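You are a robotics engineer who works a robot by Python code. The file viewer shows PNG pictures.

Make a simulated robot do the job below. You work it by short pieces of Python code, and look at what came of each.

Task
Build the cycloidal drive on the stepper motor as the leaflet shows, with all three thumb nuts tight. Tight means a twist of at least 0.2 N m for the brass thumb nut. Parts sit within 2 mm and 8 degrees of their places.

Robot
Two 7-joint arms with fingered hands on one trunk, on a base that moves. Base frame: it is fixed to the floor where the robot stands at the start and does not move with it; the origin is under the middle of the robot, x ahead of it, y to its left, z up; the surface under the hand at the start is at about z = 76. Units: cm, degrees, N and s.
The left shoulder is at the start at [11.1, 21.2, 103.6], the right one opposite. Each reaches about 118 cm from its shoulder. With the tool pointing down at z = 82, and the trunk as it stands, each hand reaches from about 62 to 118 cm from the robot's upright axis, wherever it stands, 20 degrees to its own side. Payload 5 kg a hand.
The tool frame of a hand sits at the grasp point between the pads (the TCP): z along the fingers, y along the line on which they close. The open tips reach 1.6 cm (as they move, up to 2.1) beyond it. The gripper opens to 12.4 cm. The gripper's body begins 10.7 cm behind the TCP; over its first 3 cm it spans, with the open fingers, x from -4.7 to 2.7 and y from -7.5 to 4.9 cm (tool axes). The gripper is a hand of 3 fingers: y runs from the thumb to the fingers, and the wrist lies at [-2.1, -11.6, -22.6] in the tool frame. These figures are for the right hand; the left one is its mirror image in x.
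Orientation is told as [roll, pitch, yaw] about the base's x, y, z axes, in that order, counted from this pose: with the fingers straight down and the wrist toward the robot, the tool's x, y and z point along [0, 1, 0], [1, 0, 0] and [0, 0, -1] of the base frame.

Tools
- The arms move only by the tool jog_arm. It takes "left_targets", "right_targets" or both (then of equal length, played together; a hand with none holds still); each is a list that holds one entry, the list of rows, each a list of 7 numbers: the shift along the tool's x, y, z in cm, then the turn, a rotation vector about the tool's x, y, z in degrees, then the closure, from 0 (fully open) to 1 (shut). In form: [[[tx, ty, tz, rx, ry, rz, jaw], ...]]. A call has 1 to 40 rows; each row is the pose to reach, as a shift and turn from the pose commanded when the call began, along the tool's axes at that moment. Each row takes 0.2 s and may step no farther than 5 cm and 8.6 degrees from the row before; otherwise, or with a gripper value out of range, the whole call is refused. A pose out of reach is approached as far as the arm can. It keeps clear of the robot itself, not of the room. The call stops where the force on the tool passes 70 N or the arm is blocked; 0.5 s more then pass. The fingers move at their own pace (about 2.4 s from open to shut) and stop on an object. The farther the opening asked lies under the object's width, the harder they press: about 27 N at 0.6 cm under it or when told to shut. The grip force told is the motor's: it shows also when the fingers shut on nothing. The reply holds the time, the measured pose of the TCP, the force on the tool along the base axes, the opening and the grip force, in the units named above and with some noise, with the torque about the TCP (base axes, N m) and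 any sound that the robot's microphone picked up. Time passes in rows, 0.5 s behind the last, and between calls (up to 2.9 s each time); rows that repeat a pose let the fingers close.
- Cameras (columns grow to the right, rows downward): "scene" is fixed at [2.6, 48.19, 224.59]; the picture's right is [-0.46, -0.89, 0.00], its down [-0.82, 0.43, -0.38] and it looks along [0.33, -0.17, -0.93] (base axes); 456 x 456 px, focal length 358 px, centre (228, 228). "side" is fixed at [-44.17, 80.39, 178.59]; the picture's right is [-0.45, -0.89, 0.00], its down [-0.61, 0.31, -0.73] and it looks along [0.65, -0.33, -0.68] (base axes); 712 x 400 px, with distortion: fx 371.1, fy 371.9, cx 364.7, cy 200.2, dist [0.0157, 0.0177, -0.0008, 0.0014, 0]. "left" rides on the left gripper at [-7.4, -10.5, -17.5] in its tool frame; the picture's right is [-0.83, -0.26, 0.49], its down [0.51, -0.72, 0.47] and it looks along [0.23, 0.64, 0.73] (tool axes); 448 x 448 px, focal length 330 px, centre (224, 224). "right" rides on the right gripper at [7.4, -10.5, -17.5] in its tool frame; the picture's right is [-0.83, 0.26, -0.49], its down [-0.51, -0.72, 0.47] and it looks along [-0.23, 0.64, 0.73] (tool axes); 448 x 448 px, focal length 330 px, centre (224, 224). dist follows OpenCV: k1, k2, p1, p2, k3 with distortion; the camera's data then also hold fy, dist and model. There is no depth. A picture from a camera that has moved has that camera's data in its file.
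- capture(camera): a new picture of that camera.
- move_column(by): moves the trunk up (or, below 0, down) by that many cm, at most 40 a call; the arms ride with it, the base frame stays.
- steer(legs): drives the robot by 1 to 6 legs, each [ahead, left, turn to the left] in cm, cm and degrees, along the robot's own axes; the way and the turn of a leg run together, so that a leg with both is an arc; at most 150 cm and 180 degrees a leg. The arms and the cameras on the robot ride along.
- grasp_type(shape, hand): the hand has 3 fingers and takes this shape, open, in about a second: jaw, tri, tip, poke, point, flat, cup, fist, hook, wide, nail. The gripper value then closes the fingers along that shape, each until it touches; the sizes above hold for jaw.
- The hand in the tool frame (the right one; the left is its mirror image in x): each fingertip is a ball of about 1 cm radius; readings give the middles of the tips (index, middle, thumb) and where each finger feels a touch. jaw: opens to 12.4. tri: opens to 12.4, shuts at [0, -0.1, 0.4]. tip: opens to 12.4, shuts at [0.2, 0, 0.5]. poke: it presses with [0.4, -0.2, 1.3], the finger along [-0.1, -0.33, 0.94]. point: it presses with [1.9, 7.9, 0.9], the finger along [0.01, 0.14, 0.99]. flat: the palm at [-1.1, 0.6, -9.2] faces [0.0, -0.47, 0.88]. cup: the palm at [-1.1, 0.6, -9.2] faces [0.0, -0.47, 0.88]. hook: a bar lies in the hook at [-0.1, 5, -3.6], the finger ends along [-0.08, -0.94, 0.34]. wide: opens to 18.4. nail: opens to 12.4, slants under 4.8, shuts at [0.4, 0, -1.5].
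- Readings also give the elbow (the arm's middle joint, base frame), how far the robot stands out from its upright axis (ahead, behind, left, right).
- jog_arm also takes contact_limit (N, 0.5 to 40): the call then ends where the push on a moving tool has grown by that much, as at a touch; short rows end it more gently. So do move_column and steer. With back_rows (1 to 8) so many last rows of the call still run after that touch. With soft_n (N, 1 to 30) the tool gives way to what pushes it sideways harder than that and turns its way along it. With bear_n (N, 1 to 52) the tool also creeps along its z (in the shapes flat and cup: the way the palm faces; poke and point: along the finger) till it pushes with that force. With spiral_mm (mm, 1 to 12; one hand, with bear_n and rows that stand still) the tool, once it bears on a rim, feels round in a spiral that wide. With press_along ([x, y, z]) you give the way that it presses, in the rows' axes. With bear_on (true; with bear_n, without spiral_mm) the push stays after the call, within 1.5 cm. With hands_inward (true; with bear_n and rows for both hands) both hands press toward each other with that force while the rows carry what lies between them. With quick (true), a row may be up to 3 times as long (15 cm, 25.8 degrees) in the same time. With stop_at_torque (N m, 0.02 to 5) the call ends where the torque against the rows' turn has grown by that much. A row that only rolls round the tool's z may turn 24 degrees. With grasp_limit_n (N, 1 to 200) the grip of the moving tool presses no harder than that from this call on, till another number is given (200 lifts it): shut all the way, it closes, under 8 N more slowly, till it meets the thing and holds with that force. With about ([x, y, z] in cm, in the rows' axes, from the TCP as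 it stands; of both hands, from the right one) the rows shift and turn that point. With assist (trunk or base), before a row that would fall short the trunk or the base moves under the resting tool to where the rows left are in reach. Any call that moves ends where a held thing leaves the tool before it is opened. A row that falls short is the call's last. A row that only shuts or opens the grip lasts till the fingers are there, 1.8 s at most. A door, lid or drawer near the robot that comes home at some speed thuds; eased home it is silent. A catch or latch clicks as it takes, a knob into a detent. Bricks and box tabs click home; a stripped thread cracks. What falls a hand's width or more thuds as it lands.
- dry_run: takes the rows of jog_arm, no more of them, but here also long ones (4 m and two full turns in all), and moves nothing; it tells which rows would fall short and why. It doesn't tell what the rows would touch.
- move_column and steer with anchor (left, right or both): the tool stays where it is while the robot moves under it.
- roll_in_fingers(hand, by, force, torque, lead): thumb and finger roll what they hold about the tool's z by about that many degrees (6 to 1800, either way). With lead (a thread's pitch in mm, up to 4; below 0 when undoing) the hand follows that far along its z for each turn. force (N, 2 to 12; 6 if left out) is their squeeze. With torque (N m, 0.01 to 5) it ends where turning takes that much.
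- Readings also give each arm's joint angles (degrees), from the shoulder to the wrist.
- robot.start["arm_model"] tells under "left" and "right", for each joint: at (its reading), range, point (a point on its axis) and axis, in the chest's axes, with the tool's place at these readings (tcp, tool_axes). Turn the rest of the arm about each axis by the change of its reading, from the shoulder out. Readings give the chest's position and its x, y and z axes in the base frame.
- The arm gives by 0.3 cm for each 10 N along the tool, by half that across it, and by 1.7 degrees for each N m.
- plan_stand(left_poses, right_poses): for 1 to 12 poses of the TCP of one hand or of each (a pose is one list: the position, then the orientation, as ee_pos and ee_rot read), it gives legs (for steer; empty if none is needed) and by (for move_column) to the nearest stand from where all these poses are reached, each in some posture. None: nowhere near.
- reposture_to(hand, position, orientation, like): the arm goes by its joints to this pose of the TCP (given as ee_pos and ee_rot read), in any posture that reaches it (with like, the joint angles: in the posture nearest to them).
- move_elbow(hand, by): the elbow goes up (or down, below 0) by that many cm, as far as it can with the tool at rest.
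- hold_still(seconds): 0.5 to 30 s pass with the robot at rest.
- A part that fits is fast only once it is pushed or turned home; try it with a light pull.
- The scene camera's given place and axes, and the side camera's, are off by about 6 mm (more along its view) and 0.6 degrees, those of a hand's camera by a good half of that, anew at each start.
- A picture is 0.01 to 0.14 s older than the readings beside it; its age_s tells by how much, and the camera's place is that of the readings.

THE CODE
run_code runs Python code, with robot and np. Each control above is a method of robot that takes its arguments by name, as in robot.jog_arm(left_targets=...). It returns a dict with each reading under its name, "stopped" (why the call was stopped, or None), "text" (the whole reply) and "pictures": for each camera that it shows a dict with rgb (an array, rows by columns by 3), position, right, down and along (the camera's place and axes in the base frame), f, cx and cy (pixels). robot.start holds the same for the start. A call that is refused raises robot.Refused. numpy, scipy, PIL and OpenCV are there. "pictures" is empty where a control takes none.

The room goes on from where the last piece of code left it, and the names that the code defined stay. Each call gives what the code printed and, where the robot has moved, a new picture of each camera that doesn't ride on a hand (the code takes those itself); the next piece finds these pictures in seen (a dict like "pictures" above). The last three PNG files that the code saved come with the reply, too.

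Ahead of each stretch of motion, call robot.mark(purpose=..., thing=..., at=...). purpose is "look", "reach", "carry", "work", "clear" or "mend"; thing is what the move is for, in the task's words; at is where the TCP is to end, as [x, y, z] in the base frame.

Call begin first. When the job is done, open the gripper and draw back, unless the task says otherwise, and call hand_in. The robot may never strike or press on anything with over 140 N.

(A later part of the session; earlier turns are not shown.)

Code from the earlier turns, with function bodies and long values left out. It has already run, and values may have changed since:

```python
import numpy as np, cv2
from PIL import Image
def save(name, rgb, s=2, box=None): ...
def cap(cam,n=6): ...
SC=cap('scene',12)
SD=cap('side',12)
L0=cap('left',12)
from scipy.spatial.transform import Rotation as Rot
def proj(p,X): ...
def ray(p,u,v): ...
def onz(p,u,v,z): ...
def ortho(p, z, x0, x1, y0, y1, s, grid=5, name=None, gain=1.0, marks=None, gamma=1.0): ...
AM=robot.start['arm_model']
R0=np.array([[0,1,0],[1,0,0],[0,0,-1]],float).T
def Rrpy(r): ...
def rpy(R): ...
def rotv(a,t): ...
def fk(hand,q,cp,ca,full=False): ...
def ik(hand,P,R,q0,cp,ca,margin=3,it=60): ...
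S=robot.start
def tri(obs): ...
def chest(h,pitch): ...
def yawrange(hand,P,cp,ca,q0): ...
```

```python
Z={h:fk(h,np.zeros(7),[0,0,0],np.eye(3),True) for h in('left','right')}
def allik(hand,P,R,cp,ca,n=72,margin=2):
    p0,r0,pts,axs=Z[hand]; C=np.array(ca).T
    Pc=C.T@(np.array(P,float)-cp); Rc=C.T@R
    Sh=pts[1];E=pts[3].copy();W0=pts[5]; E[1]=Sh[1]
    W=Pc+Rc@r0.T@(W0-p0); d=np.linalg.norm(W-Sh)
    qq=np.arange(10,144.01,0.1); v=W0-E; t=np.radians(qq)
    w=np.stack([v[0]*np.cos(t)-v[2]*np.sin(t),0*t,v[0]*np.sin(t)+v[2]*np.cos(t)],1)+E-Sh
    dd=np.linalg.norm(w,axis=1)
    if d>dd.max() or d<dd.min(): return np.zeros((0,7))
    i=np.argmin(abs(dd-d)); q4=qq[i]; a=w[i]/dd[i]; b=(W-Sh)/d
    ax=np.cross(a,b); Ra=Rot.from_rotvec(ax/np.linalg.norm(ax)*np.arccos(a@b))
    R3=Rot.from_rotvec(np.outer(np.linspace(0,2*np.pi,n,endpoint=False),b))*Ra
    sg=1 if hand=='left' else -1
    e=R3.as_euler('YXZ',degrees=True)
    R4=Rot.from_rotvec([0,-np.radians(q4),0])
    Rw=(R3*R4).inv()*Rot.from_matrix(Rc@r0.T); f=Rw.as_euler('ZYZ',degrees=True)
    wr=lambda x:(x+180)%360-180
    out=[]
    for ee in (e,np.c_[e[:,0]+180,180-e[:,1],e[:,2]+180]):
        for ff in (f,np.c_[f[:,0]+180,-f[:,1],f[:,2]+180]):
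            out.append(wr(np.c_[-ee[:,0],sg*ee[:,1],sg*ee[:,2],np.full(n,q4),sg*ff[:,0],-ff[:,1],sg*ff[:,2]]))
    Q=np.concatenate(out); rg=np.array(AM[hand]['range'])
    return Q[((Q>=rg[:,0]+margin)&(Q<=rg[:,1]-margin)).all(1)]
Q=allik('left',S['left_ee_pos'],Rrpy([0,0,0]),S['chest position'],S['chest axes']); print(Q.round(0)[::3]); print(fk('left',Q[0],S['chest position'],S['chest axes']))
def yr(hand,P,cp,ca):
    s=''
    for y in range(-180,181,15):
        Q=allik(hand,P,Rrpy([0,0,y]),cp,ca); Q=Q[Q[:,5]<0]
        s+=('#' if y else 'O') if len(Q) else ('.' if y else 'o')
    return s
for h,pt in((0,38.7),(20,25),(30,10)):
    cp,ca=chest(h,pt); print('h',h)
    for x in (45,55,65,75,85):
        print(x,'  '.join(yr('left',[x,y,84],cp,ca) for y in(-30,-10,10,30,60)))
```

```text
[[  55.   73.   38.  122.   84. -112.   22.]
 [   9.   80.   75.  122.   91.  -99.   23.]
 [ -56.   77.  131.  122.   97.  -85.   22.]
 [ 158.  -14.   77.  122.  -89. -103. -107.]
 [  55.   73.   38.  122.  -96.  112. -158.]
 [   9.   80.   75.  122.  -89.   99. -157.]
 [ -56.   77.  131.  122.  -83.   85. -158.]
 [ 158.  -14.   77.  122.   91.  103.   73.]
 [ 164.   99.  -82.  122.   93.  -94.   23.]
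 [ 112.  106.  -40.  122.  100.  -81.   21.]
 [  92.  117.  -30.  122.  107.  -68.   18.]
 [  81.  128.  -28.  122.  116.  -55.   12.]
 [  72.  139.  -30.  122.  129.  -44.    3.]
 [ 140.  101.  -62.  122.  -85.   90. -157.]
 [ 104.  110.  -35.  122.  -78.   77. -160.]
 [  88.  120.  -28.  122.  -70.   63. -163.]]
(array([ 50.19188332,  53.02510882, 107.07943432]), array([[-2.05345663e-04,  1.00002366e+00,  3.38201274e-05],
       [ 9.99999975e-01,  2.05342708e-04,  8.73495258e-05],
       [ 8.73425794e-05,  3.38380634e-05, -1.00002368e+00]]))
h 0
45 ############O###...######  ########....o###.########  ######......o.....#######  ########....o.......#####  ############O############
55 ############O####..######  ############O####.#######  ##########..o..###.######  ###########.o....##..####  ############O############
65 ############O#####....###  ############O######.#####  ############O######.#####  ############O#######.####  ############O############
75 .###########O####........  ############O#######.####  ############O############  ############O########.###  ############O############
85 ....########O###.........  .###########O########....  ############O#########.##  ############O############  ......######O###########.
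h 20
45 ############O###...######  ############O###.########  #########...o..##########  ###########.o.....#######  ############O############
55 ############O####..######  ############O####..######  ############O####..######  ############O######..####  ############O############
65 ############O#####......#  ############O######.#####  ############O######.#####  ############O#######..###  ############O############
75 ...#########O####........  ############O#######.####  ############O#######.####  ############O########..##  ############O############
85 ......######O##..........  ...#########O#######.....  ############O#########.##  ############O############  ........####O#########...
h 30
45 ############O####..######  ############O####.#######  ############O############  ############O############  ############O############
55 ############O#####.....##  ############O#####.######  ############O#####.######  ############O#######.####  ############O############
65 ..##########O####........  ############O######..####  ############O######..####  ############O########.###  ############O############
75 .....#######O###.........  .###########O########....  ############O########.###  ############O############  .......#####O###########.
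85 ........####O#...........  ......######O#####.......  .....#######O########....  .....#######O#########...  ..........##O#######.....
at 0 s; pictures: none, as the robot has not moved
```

```python
ST=dict(robot.start)
def upd(r,show=True):
    global ST
    ST.update({k:v for k,v in r.items() if k!='pictures'})
    if show: brief(r)
    return r
def brief(r,hands=('left','right')):
    print('t',r.get('time'),'stopped:',r.get('stopped'))
    for h in hands:
        if h+'_ee_pos' in r: print(' ',h,r[h+'_ee_pos'],r[h+'_ee_rot'],'F',r[h+'_contact_force'],'T',r[h+'_ft_torque'],'w',r[h+'_width'],'g',r[h+'_gripper_force'],'q',r[h+'_joint angles'],'el',r[h+'_elbow'])
    known=('time','left_ee','right_ee','left_contact_force','right_contact_force','left_ft','right_ft','left_width','right_width','left_gripper_force','right_gripper_force','left_shape','right_shape','left_fingertips','right_fingertips','left_joint','right_joint','left_elbow','right_elbow','trunk travel','robot x','stands out','chest')
    for l in r['text'].split('\n'):
        if not l.startswith(known): print('  |',l)
robot.mark(purpose='reach',thing='red eccentric (stand within reach of the parts and the stepper motor)',at=[32,58,127])
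r=upd(robot.move_column(by=20)); print(r['chest position'],r['chest axes'])
r=upd(robot.steer(legs=[[-18,5,0]])); print(r['text'])
```

```text
t 3.0 stopped: None
  left [50.13, 52.72, 127.01] [0.0, 0.2, 0.0] F [0.3, 0.4, 0.2] T [0.03, -0.01, -0.02] w 12.35 g 0.0 q [37.3, 80.6, 37.2, 118.7, 87.1, -102.1, 23.3] el [11.3, 68.67, 117.76]
  right [77.4, 2.34, 128.0] [0.2, 0.0, 0.0] F [0.4, -0.5, 0.4] T [0.0, 0.0, 0.0] w 12.37 g 0.0 q [113.1, 15.1, -47.1, 94.1, 47.2, -115.1, 53.2] el [54.38, -31.14, 121.1]
[5.69, 0.1, 123.71] [[0.8823, -0.0001, -0.4706], [0.0001, 1.0, -0.0001], [0.4706, 0.0, 0.8823]]
t 5.2 stopped: None
  left [32.22, 57.63, 127.04] [0.0, 0.1, -0.3] F [0.4, -0.6, 0.3] T [0.01, 0.0, 0.02] w 12.39 g 0.1 q [37.3, 80.5, 37.3, 118.7, 87.0, -102.2, 23.2] el [-6.64, 73.74, 117.35]
  right [59.18, 7.05, 128.04] [0.0, 0.1, -0.1] F [0.2, -0.2, 0.7] T [0.0, 0.03, -0.04] w 12.37 g 0.1 q [113.2, 15.1, -47.1, 94.1, 47.2, -115.1, 53.2] el [36.17, -26.37, 121.32]
time: 5.2
left_ee_pos: [32.22, 57.63, 127.04]
left_ee_rot: [0.0, 0.1, -0.3]
left_contact_force: [0.4, -0.6, 0.3]
left_ft_torque: [0.01, 0.0, 0.02]
left_width: 12.39
left_gripper_force: 0.1
left_shape: jaw
left_fingertips: [[-0.95, 7.18, 0.45], [1.58, 7.13, 0.43], [-0.06, -7.23, 0.25]]
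left_joint angles: [37.3, 80.5, 37.3, 118.7, 87.0, -102.2, 23.2]
left_elbow: [-6.64, 73.74, 117.35]
right_ee_pos: [59.18, 7.05, 128.04]
right_ee_rot: [0.0, 0.1, -0.1]
right_contact_force: [0.2, -0.2, 0.7]
right_ft_torque: [0.0, 0.03, -0.04]
right_width: 12.37
right_gripper_force: 0.1
right_shape: jaw
right_fingertips: [[0.86, 7.09, 0.4], [-1.56, 7.21, 0.49], [-0.03, -7.13, 0.18]]
right_joint angles: [113.2, 15.1, -47.1, 94.1, 47.2, -115.1, 53.2]
right_elbow: [36.17, -26.37, 121.32]
trunk travel left (down, up): [-42.3, 14.1]
robot x, y, heading: [-18.1, 4.42, -0.1]
stands out: [86.8, 26.2, 76.9, 40.0]
chest position: [-12.51, 5.04, 123.79]
chest axes: [[0.8825, -0.0041, -0.4703], [0.0045, 1.0, -0.0001], [0.4703, -0.002, 0.8825]]
at 5 s; pictures: scene, side
```

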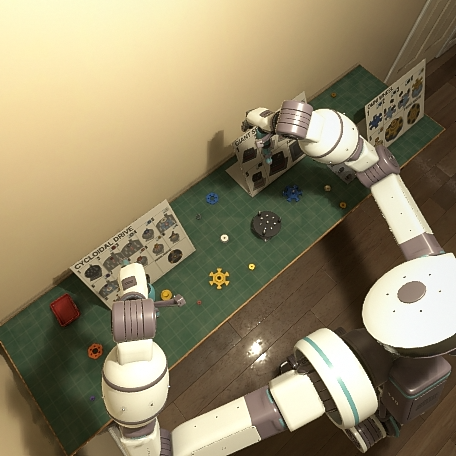

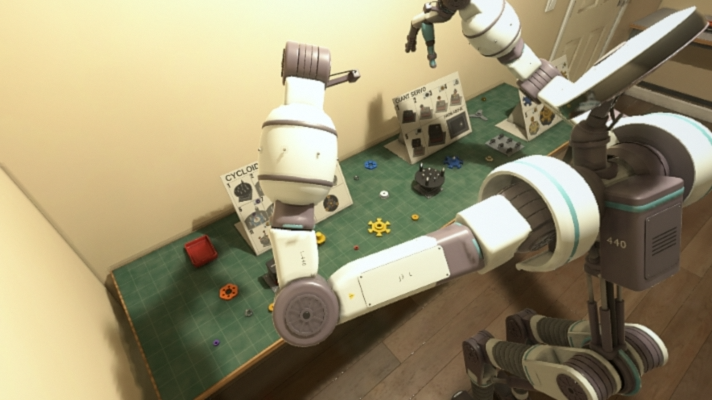

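```python
SC=cap('scene',12); SD=cap('side',12); L1=cap('left',8); R1=cap('right',8)
a=ortho(SC,76,10,100,-90,110,7,10); b=ortho(SD,76,10,100,-90,110,7,10)
Image.fromarray(np.vstack([a,b])).save('a.png')
save('b.png',np.hstack([L1['rgb'],R1['rgb']]),1.7)
def leaf(p,name=None,s=32):
    BL=np.array([43.7,78.2,76.3]);BR=np.array([52.7,37.2,76.3]);TL=np.array([57.8,81.2,103.])
    ex=(BR-BL)/np.linalg.norm(BR-BL); ey=(BL-TL)/np.linalg.norm(BL-TL)
    u,v=np.meshgrid(np.arange(-2,44,1/s),np.arange(-2,33,1/s))
    X=TL+u[...,None]*ex+v[...,None]*ey
    uv=(proj(p,X)-.5).astype(np.float32); im=cv2.remap(p['rgb'],uv[...,0],uv[...,1],cv2.INTER_CUBIC)
    if name: Image.fromarray(im).save(name)
    return im
leaf(SC,'c.png',24)
```

```text
at 5 s; pictures: a.png, b.png, c.png
```

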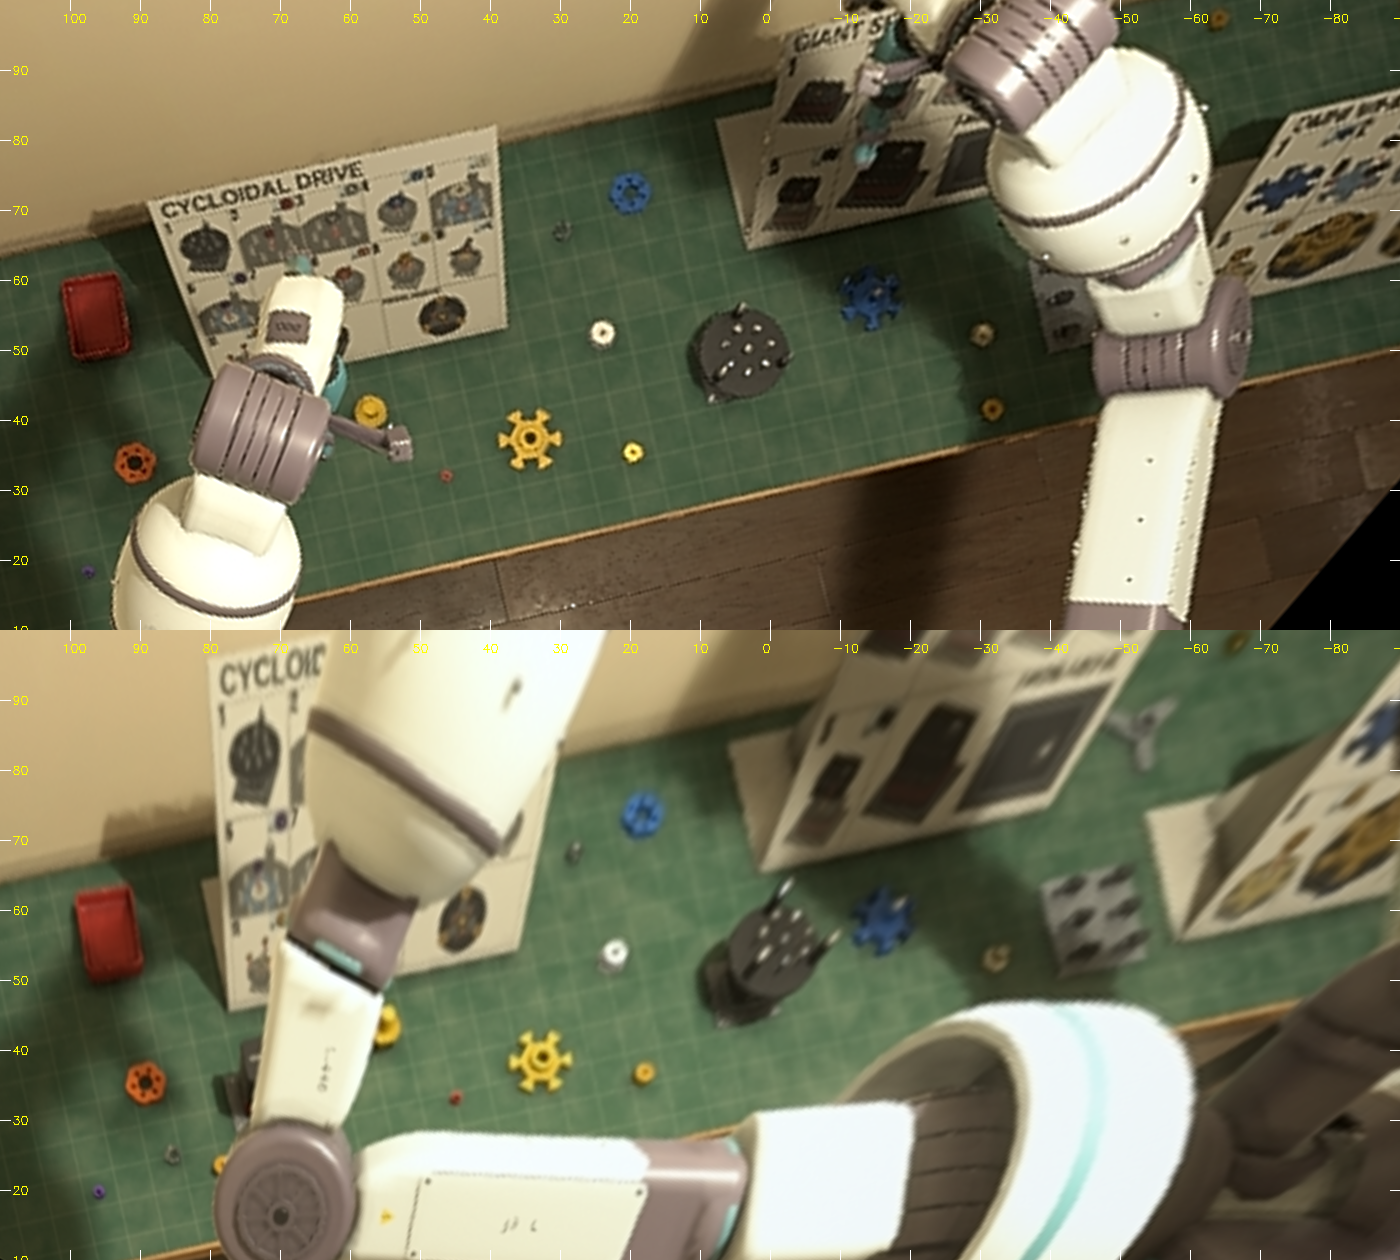

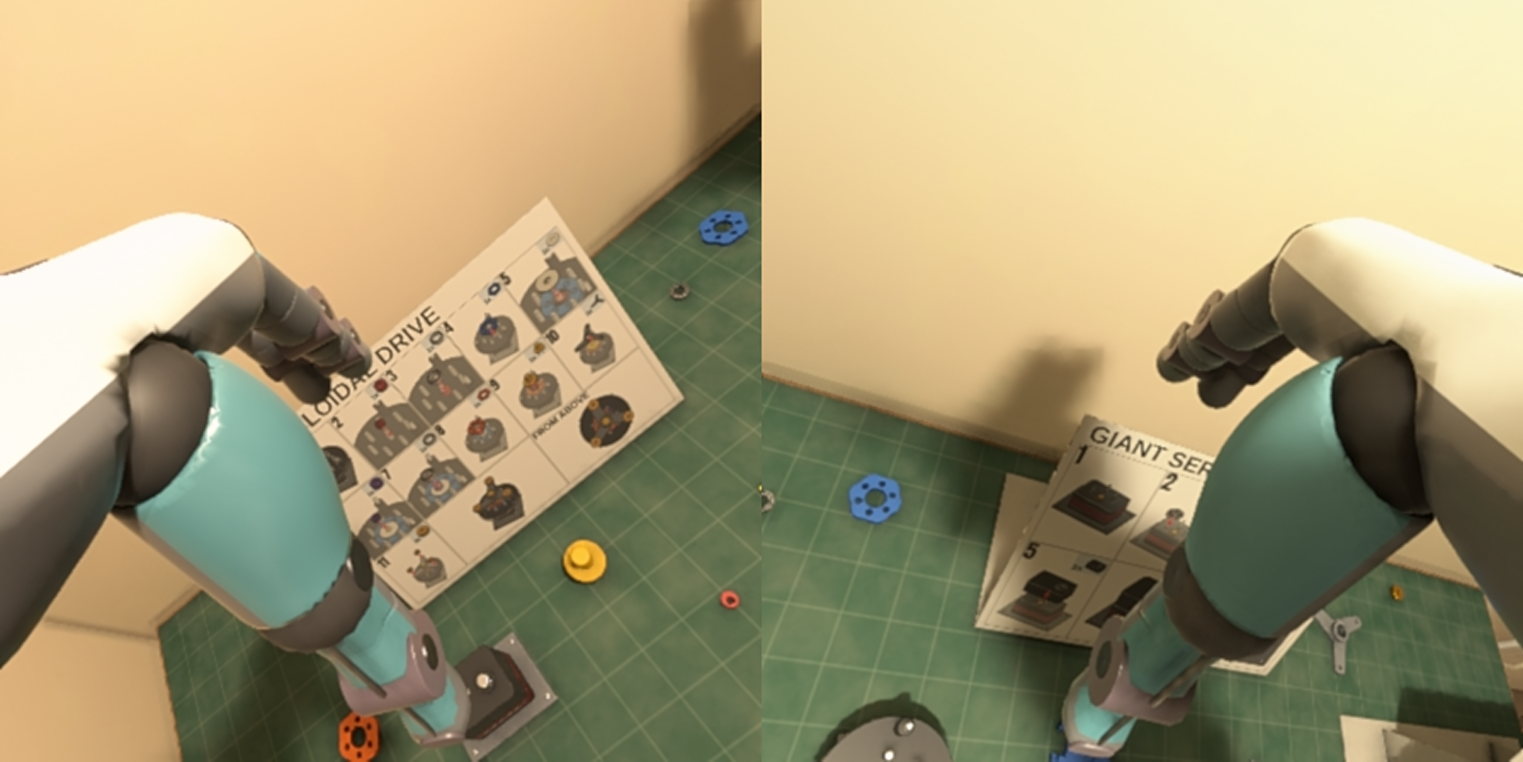

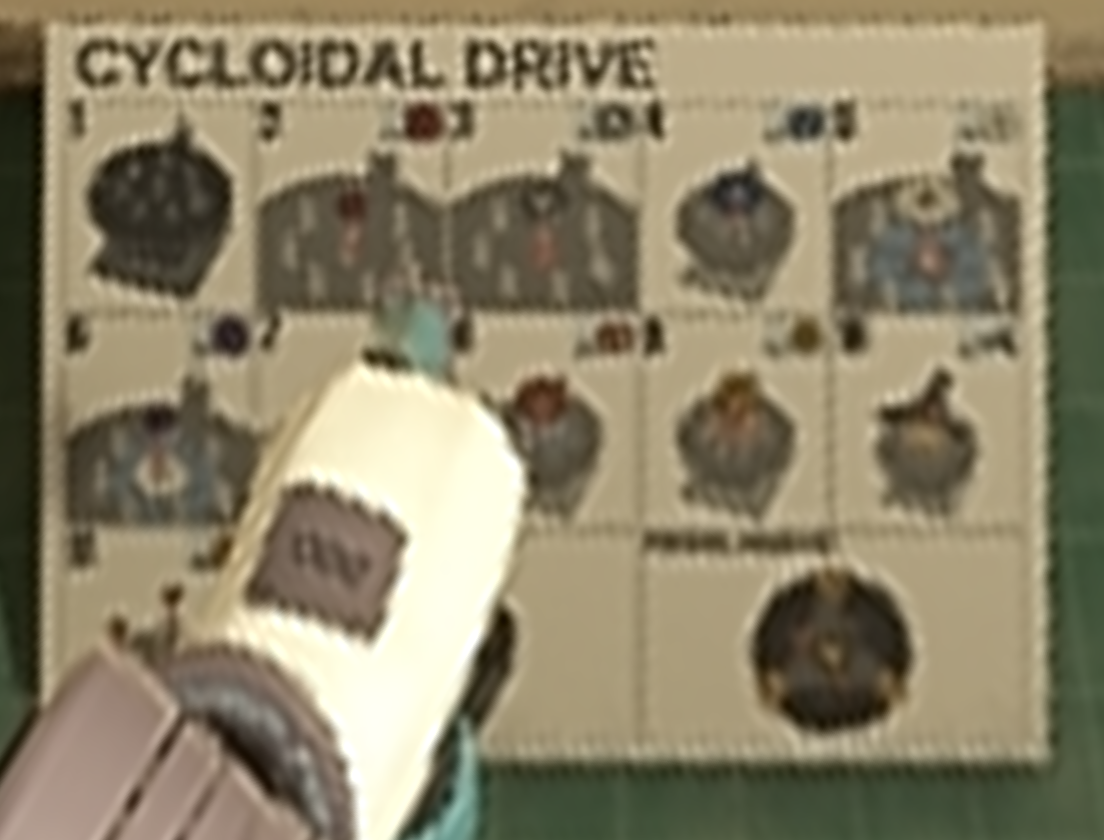

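```python
from scipy.spatial.transform import Slerp
from scipy.ndimage import gaussian_filter1d
def pose(h): return np.array(ST[h+'_ee_pos'],float),Rrpy(ST[h+'_ee_rot'])
JAW={'left':0.,'right':0.}
def asR(r):
    r=np.array(r,float)
    if r.ndim==0: return Rrpy([0,0,float(r)])
    return Rrpy(r) if r.shape==(3,) else r
def dense(h,wps,v=4.2,w=7.5,rnd=1.0):
    P0,Ra=pose(h); Ps=[P0];Rs=[Ra];Js=[JAW[h]]
    for wp in wps:
        Ps.append(np.array(wp[0],float)); Rs.append(asR(wp[1]) if wp[1] is not None else Rs[-1]); Js.append(wp[2] if len(wp)>2 and wp[2] is not None else Js[-1])
    T=[0]
    for i in range(1,len(Ps)):
        vv=wps[i-1][3] if len(wps[i-1])>3 else v
        T.append(T[-1]+max(np.linalg.norm(Ps[i]-Ps[i-1])/vv,np.degrees(Rot.from_matrix(Rs[i-1].T@Rs[i]).magnitude())/w,0.3))
    T=np.array(T); pad=1.5*rnd; t=np.arange(-pad-3,T[-1]+pad+3,0.05)
    q=Rot.from_matrix(Ra.T@np.array(Rs)); qq=Slerp(T,q)(np.clip(t,0,T[-1])).as_quat()
    for i in range(1,len(qq)):
        if qq[i]@qq[i-1]<0: qq[i]*=-1
    D=np.c_[np.stack([np.interp(t,T,np.array(Ps)[:,k]) for k in range(3)],1),qq,np.interp(t,T,Js)]
    fin=D[-1].copy(); D=gaussian_filter1d(D,0.8*rnd/0.05,axis=0,mode='nearest')
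    return t,D,(-pad+0.3,T[-1]+pad),fin,P0,Ra
def mkrows(dn,n=None):
    t,D,(a,b),fin,P0,Ra=dn
    n=n or int(np.ceil(b-a)); ts=np.linspace(a,b,n+1)[1:]
    E=np.stack([np.interp(ts,t,D[:,k]) for k in range(8)],1); E[-1]=fin
    return np.c_[(E[:,:3]-P0)@Ra,Rot.from_quat(E[:,3:7]).as_rotvec(degrees=True),np.clip(E[:,7],0,1)]
def go(left=None,right=None,dry=False,show=True,hold=0,v=4.2,w=7.5,rnd=1.0,**kw):
    dn={h:dense(h,x,v,w,rnd) for h,x in(('left',left),('right',right)) if x}
    n=max(len(mkrows(d)) for d in dn.values())
    rows={h:mkrows(d,n) for h,d in dn.items()}
    rows={h:np.vstack([r]+[r[-1:]]*hold) for h,r in rows.items()}
    args={h+'_targets':[np.round(r,4).tolist()] for h,r in rows.items()}
    if dry:
        r=robot.dry_run(**args); print('rows',n,r['text']); return r
    r=robot.jog_arm(**args,**kw)
    for h in rows: JAW[h]=float(rows[h][-1,6])
    upd(r,False)
    if show: brief(r,list(rows))
    return r
CAMT={'right':(np.array([7.4,-10.5,-17.5]),np.array([[-.83,.26,-.49],[-.51,-.72,.47],[-.23,.64,.73]])),
      'left':(np.array([-7.4,-10.5,-17.5]),np.array([[-.83,-.26,.49],[.51,-.72,.47],[.23,.64,.73]]))}
for h,p in(('left',L1),('right',R1)):
    P,Rm=pose(h); A=np.array([p['right'],p['down'],p['along']])@Rm; print(h,(Rm.T@(p['position']-P)).round(2),A.round(3))
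    u,s_,vt=np.linalg.svd(A); CAMT[h]=(Rm.T@(p['position']-P),u@vt)
def vcam(h,P,Rm):
    c,A=CAMT[h]; B=A@Rm.T
    return dict(position=np.array(P)+Rm@c,right=B[0],down=B[1],along=B[2],f=329.6,cx=224.,cy=224.)
def lookpose(h,T,az,el,dist,pix,roll=0):
    c,A=CAMT[h]; d=A.T@np.array([(pix[0]-224)/329.6,(pix[1]-224)/329.6,1]); d/=np.linalg.norm(d)
    az,el=np.radians([az,el]); D=np.array([np.cos(el)*np.cos(az),np.cos(el)*np.sin(az),-np.sin(el)])
    Rm=Rot.align_vectors([D,[0,0,-1]],[d,[0,0,1]],weights=[1e4,1])[0].as_matrix(); Rm=rotv(D,np.radians(roll))@Rm
    return np.array(T)-D*dist-Rm@c,Rm
def posture(h,P,Rm):
    Q=allik(h,P,asR(Rm),ST['chest position'],ST['chest axes'],144)
    if not len(Q): return None
    return Q[np.argmin(np.abs(Q-ST[h+'_joint angles']).sum(1))].round(0)
M=np.array([47.4,5.6,84.])
for roll in(0,-15,-30,15):
    P,Rm=lookpose('right',M,80,35,20,(70,90),roll); print(roll,P.round(1),rpy(Rm).round(0),'cam',vcam('right',P,Rm)['position'].round(1),'wrist',(P+Rm@[-2.1,-11.6,-22.6]).round(1),posture('right',P,Rm))
for P,y in(([32,50,100],30),([30,52,95],25),([30,50,92],30)):
    c=vcam('left',P,asR(y)); print(P,y,proj(c,[[57.8,81.2,103],[67,40,103],[52.7,37.2,76],[43.7,78.2,76],[32,46.3,76]]).round(0).tolist())
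```

```text
left [ -7.49 -10.61 -17.51] [[-0.831 -0.261  0.492]
 [ 0.506 -0.722  0.472]
 [ 0.232  0.641  0.732]]
right [  7.39 -10.55 -17.65] [[-0.832  0.258 -0.492]
 [-0.504 -0.721  0.475]
 [-0.232  0.643  0.73 ]]
0 [56.9 -4.2 78.6] [ 2. -5. 56.] cam [ 44.6 -10.5  95.5] wrist [ 51.8 -17.2  99.9] [ 54.  15. -14.  96.  49. -84. -33.]
-15 [59.1 -2.8 81.2] [-9. -9. 66.] cam [ 44.6 -10.5  95.5] wrist [ 51.5 -15.9 101.7] [ 55.  16. -16.  98.  50. -79. -44.]
-30 [60.5 -0.9 84.1] [-22. -11.  77.] cam [ 44.6 -10.5  95.5] wrist [ 50.8 -14.6 103.2] [ 70.  37. -47. 100.  65. -52. -41.]
15 [53.9 -5.2 76.5] [13.  1. 47.] cam [ 44.6 -10.5  95.5] wrist [ 51.4 -18.4  98.2] [ 52.  16. -14.  96.  49. -88. -21.]
[32, 50, 100] 30 [[58.0, 102.0], [373.0, -97.0], [433.0, 196.0], [166.0, 267.0], [354.0, 361.0]]
[30, 52, 95] 25 [[22.0, 78.0], [347.0, -175.0], [429.0, 151.0], [151.0, 257.0], [363.0, 330.0]]
[30, 50, 92] 30 [[11.0, 44.0], [356.0, -238.0], [429.0, 142.0], [139.0, 237.0], [337.0, 326.0]]
at 5 s; pictures: none, as the robot has not moved
```

```python
BL=np.array([43.7,78.2,76.3]);BR=np.array([52.7,37.2,76.3]);TL=np.array([57.8,81.2,103.])
ex=(BR-BL)/np.linalg.norm(BR-BL); ey=(BL-TL)/np.linalg.norm(BL-TL)
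pan={k:TL+u*ex+v*ey for k,(u,v) in {2:(12,6.5),3:(20,6.5),6:(4,15),7:(12,15),11:(4,24),'top':(32,25)}.items()}
for P,y in(([32,57,100],35),([34,56,100],45),([34,55,98],[0,-15,45]),([34,55,98],[0,0,55]),([36,55,102],[0,0,50])):
    c=vcam('left',P,asR(y)); print(P,y,{k:proj(c,x).round(0).tolist() for k,x in pan.items()},'red',proj(c,[32,46.3,76]).round(0),np.linalg.norm(c['position']-pan[7]).round(0),posture('left',P,y))
P,Rm=lookpose('right',M,50,75,17,(60,300),0); print(P.round(1),rpy(Rm).round(0),posture('right',P,Rm))
for P,y in(([57,-3,86],[0,0,20]),([58,-4,86],[0,0,30]),([56,-4,100],[0,0,20]),([56,-3,86],[0,0,10])):
    c=vcam('right',P,asR(y)); print(P,y,c['position'].round(1),proj(c,[M,[52.3,24.1,76],[35.3,19.7,76],[52,-30,76],[41.5,-31.5,76]]).round(0).tolist(),posture('right',P,y))
```

```text
[32, 57, 100] 35 {2: [206.0, 86.0], 3: [267.0, 58.0], 6: [183.0, 167.0], 7: [233.0, 150.0], 11: [209.0, 219.0], 'top': [417.0, 179.0]} red [427. 381.] 44.0 [  14.   59.   33.  136.   44. -102.   52.]
[34, 56, 100] 45 {2: [228.0, 80.0], 3: [294.0, 59.0], 6: [199.0, 158.0], 7: [249.0, 149.0], 11: [220.0, 213.0], 'top': [440.0, 206.0]} red [408. 417.] 43.0 [  14.   70.   25.  135.   45. -102.   71.]
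[34, 55, 98] [0, -15, 45] {2: [242.0, 115.0], 3: [301.0, 92.0], 6: [216.0, 191.0], 7: [262.0, 180.0], 11: [235.0, 247.0], 'top': [460.0, 235.0]} red [432. 483.] 44.0 None
[34, 55, 98] [0, 0, 55] {2: [250.0, 48.0], 3: [323.0, 30.0], 6: [214.0, 129.0], 7: [266.0, 126.0], 11: [231.0, 189.0], 'top': [462.0, 213.0]} red [386. 424.] 41.0 [  14.   78.   17.  135.   46. -102.   90.]
[36, 55, 102] [0, 0, 50] {2: [239.0, 98.0], 3: [305.0, 85.0], 6: [208.0, 168.0], 7: [257.0, 165.0], 11: [226.0, 221.0], 'top': [439.0, 238.0]} red [389. 438.] 44.0 [  24.   78.   13.  133.   49. -102.   82.]
[56.8  2.5 82.3] [-1.  3. 39.] [ 71.  28. -47. 101.  45. -76.  10.]
[57, -3, 86] [0, 0, 20] [ 44.6   0.3 103.7] [[-15.0, 307.0], [-112.0, 122.0], [-533.0, 316.0], [373.0, 632.0], [350.0, 912.0]] [ 73.  35. -48. 108.  37. -79.  32.]
[58, -4, 86] [0, 0, 30] [ 45.2  -2.9 103.7] [[-35.0, 258.0], [-68.0, 95.0], [-450.0, 200.0], [328.0, 718.0], [247.0, 1087.0]] [ 74.  36. -49. 105.  46. -73.  20.]
[56, -4, 100] [0, 0, 20] [ 43.6  -0.7 117.7] [[-5.0, 339.0], [-75.0, 202.0], [-294.0, 347.0], [263.0, 559.0], [222.0, 714.0]] [ 84.  36. -46. 113.  48. -89.  35.]
[56, -3, 86] [0, 0, 10] [ 44.3   2.4 103.7] [[1.0, 336.0], [-165.0, 148.0], [-609.0, 443.0], [389.0, 547.0], [395.0, 757.0]] [ 71.  33. -48. 111.  31. -84.  43.]
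at 5 s; pictures: none, as the robot has not moved
```

```python
Pr,Rr=lookpose('right',M,55,66,24,(70,230),-8); print(Pr.round(1),rpy(Rr).round(0),posture('right',Pr,Rr))
robot.mark(purpose='reach',thing='red eccentric (pictures of the leaflet and the motor shaft on the way)',at=[35,54,99])
upd(robot.grasp_type(shape='nail',hand='left'),False); print(ST['left_fingertips'],ST['left_width'])
Lw=[([35,54,99],45,0.7)]; Rw=[(Pr,Rr,0.93)]
go(Lw,Rw,dry=True)
```

```text
[54.6 -1.7 88.2] [-4.  4. 46.] [ 74.  33. -46. 108.  51. -81.   4.]
[[0.0, 7.07, 0.29], [1.29, -0.43, -5.39], [-0.06, -7.23, 0.25]] 11.64
rows 13 every row is in reach
left fingertips at the last pose, as now bent (base frame): [[40.0, 59.0, 98.7], [33.8, 54.6, 104.6], [29.9, 48.9, 98.8]]
right fingertips at the last pose, as now bent (base frame): [[59.0, 4.0, 87.3], [60.8, 2.3, 87.4], [49.7, -6.9, 88.5]]
at 6 s; pictures: scene, side
```

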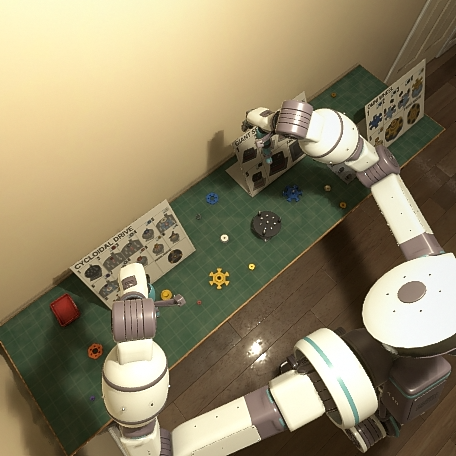

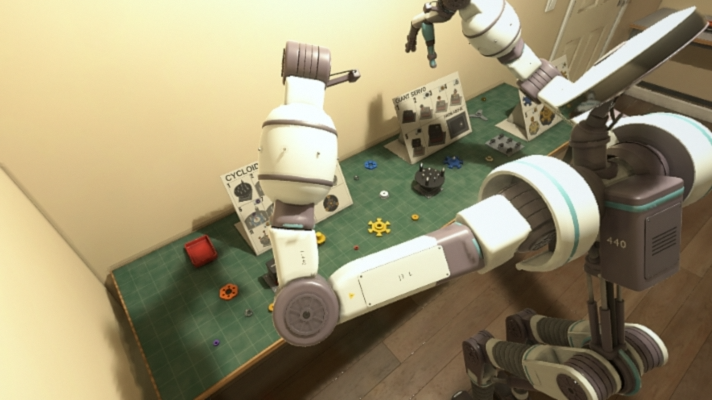

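```python
Rw=[(Pr+[0.3,-0.5,1.5],Rr,0.93)]
r=go(Lw,Rw); print(r['left_fingertips'],r['right_fingertips'])
L2=cap('left',10); R2=cap('right',10)
save('a.png',np.hstack([L2['rgb'],R2['rgb']]),1.7)
leaf(L2,'b.png',32)
u,v=proj(R2,M).astype(int); save('c.png',R2['rgb'],6,(max(u-100,0),v-100,max(u-100,0)+200,v+100))
```

```text
t 11.3 stopped: None
  left [35.08, 54.08, 98.81] [-0.2, 0.3, 45.2] F [0.3, 0.2, 0.0] T [0.05, 0.0, 0.0] w 3.78 g 0.1 q [20.0, 70.1, 17.0, 135.3, 43.8, -102.5, 74.1] el [-9.14, 71.29, 107.15]
  right [54.96, -1.97, 89.81] [-4.6, 3.5, 45.9] F [-0.3, -0.3, 0.3] T [-0.03, 0.0, 0.0] w 0.98 g 16.6 q [88.3, 40.9, -63.3, 107.9, 58.7, -70.4, 12.6] el [23.02, -45.27, 105.16]
  | left joints allow a turn about the tool's z of: [250.0, -20.0]
  | right joints allow a turn about the tool's z of: [150.0, -190.0]
[[-0.37, 2.69, -1.49], [1.29, -0.41, -5.8], [-0.31, -2.9, -1.7]] [[0.8, 1.24, 0.49], [-1.59, 1.39, 0.41], [0.14, -1.11, 0.24]]
at 11 s; pictures: scene, side, a.png, b.png, c.png
```

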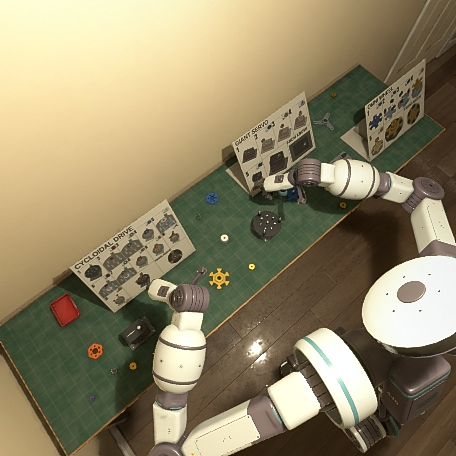

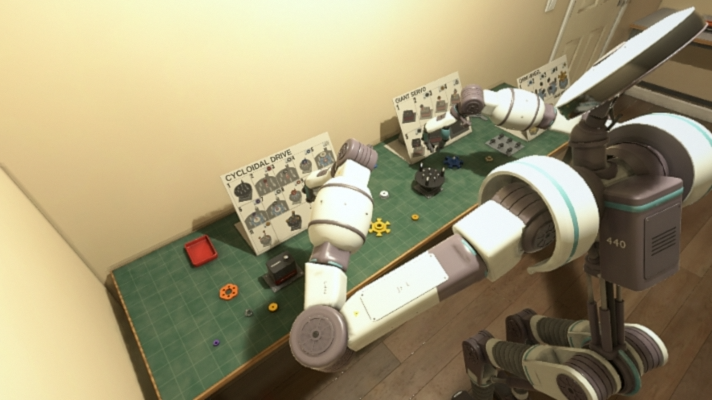

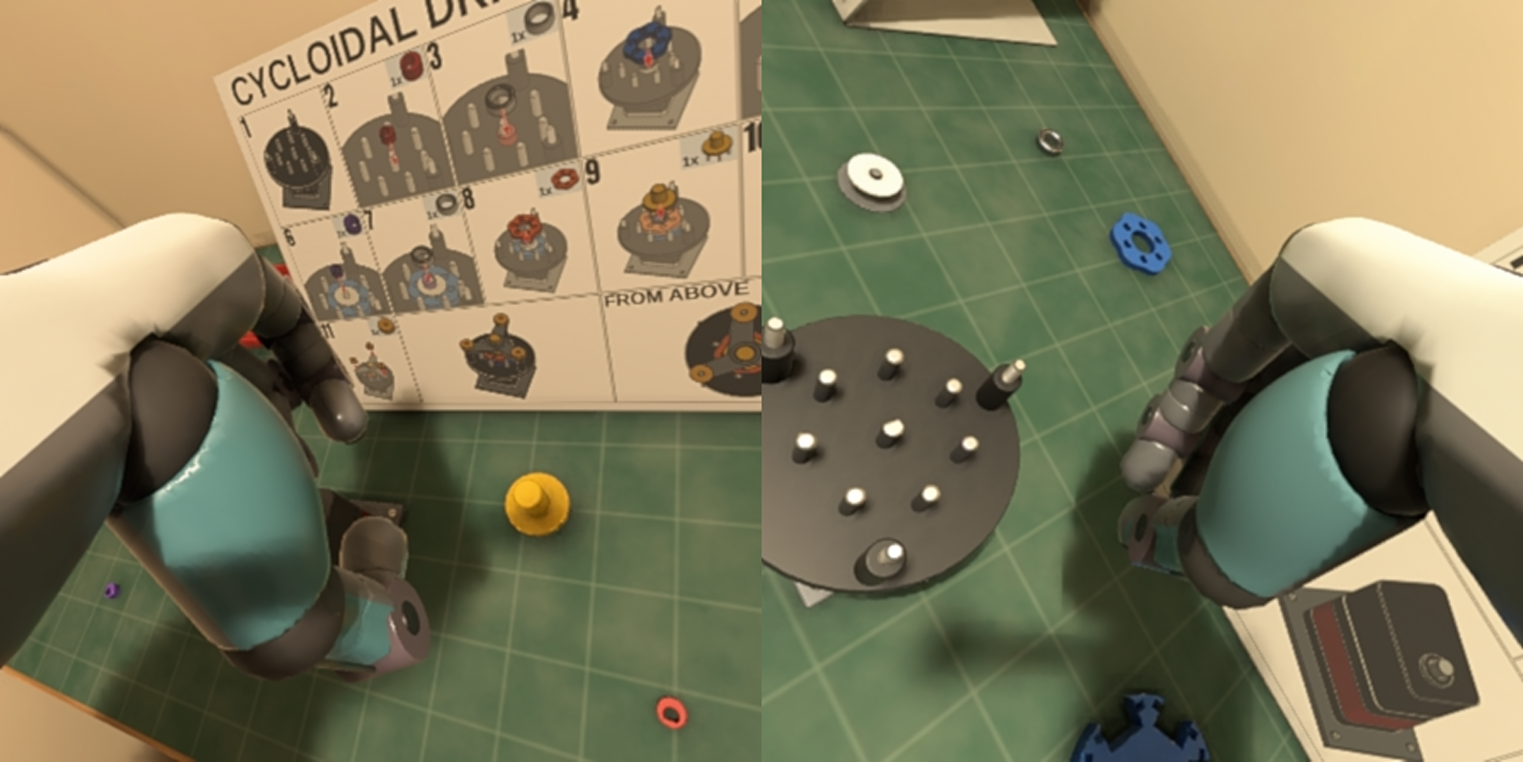

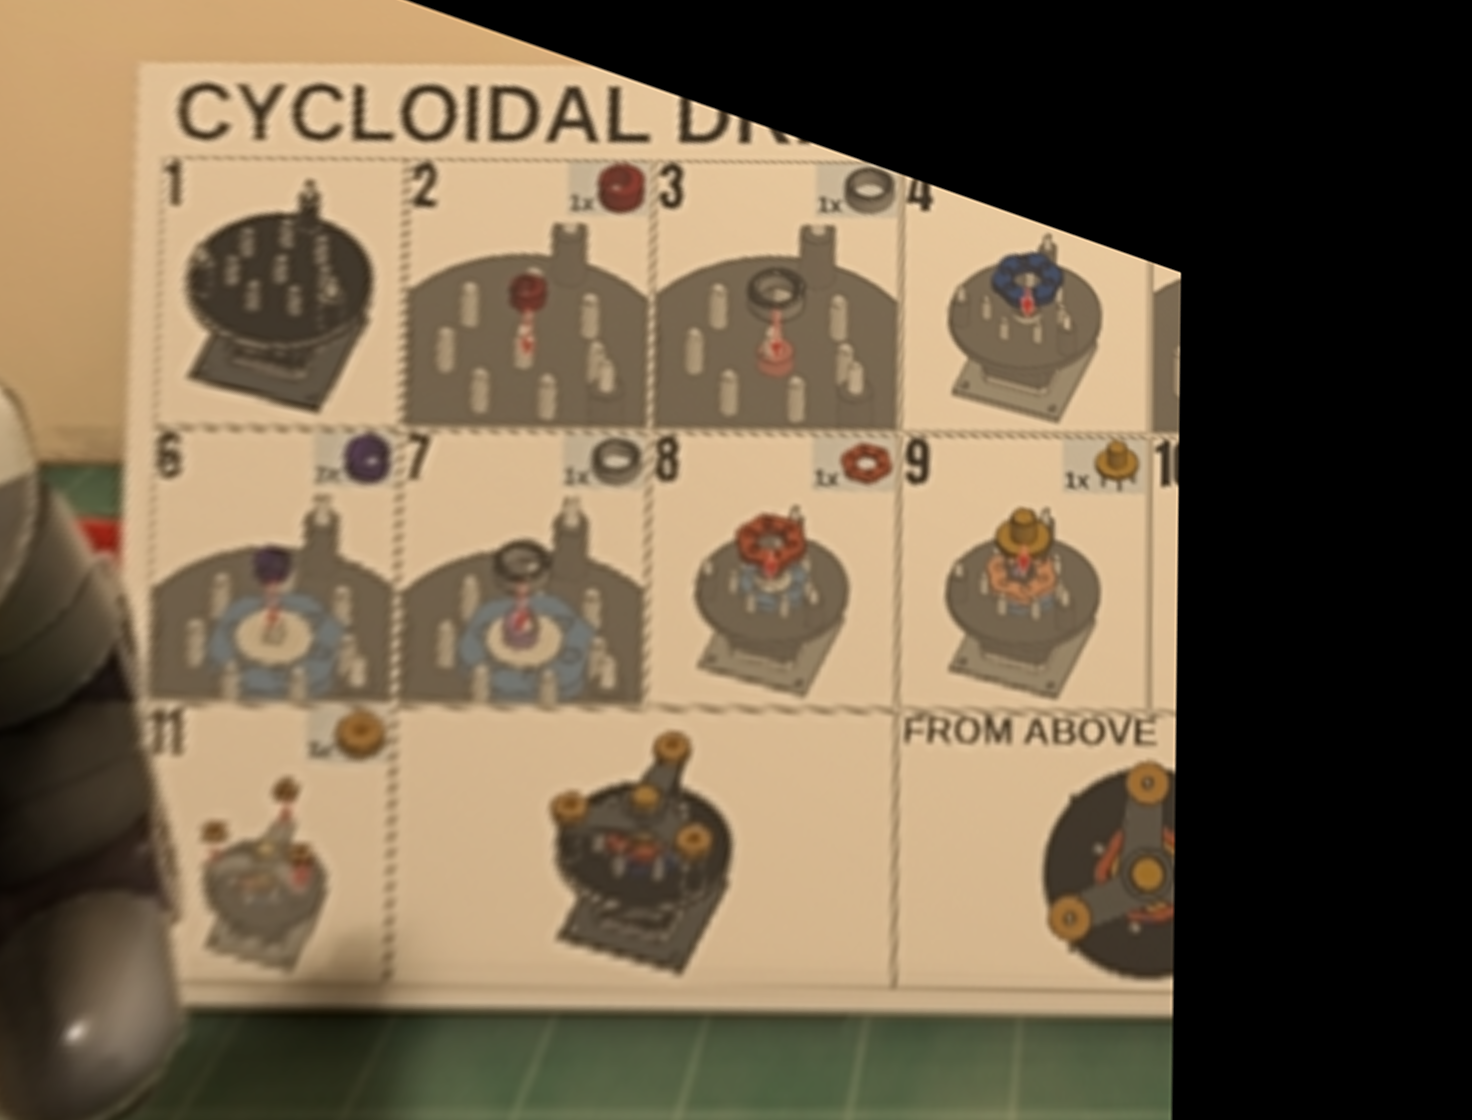

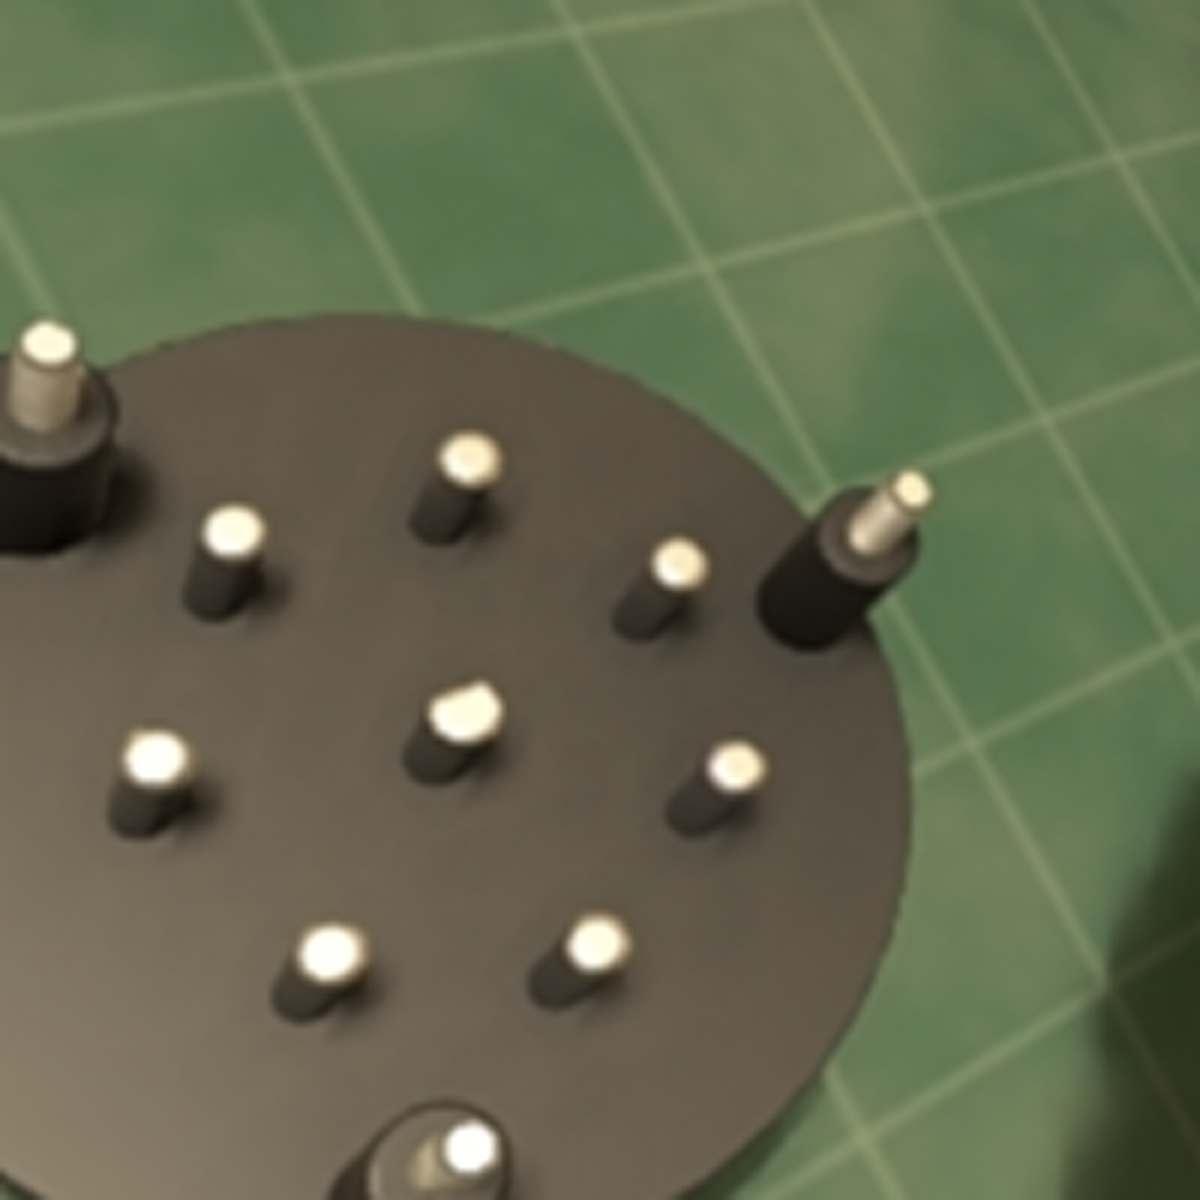

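```python
def oc(p,c,z,half,s,name=None,grid=1,**k):
    return ortho(p,z,c[0]-half,c[0]+half,c[1]-half,c[1]+half,s,grid,name,**k)
def blob(p,u,v,r=8,thr=None):
    g=p['rgb'].astype(float).mean(2); u0,v0=int(u),int(v); w=g[v0-r:v0+r+1,u0-r:u0+r+1]
    t=thr or (w.max()+np.percentile(w,50))/2
    m=np.clip((w-t)/40+.5,0,1); yy,xx=np.mgrid[-r:r+1,-r:r+1]
    return np.array([u0+.5+(m*xx).sum()/m.sum(),v0+.5+(m*yy).sum()/m.sum()]),m.sum()
u,v=proj(R2,M).astype(int); o=np.array([max(u-100,0),v-100])
pinpx=[blob(R2,*(o+np.array(x)/6))[0] for x in[(470,460),(680,563),(736,767),(597,942),(332,952),(156,757),(234,532)]]
sh,_=blob(R2,*(o+np.array((466,713))/6))
for z in (83,84,85):
    X=np.array([onz(R2,*x,z) for x in pinpx]); c=X.mean(0); print(z,c.round(2),np.linalg.norm(X-c,axis=1).round(2),np.degrees(np.arctan2(*(X-c)[:,1::-1].T)).round(1),onz(R2,*sh,z).round(2))
a=oc(R2,onz(R2,*sh,84),84,1.2,300,gamma=2)
rc=onz(L2,672/1.7,712/1.7,76.6); print(rc)
b=oc(L2,rc,76.6,1.2,300)
Image.fromarray(np.hstack([a,b])).save('a.png')
save('b.png',L2['rgb'],14,(370,395,420,445))
save('c.png',L2['rgb'],8,(190,0,350,130))
```

```text
83 [48.59  4.47 83.  ] [3.29 3.29 3.3  3.3  3.3  3.3  3.3 ] [  77.1   25.6  -25.7  -77.  -128.6  179.8  128.6] [48.54  4.36 83.  ]
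84 [48.32  4.17 84.  ] [3.15 3.16 3.16 3.16 3.16 3.17 3.16] [  77.1   25.6  -25.7  -77.  -128.6  179.8  128.6] [48.28  4.07 84.  ]
85 [48.05  3.87 85.  ] [3.02 3.02 3.03 3.03 3.03 3.03 3.03] [  77.1   25.6  -25.7  -77.  -128.6  179.8  128.6] [48.01  3.78 85.  ]
[32.26335392 45.28672064 76.6       ]
at 11 s; pictures: a.png, b.png, c.png
```

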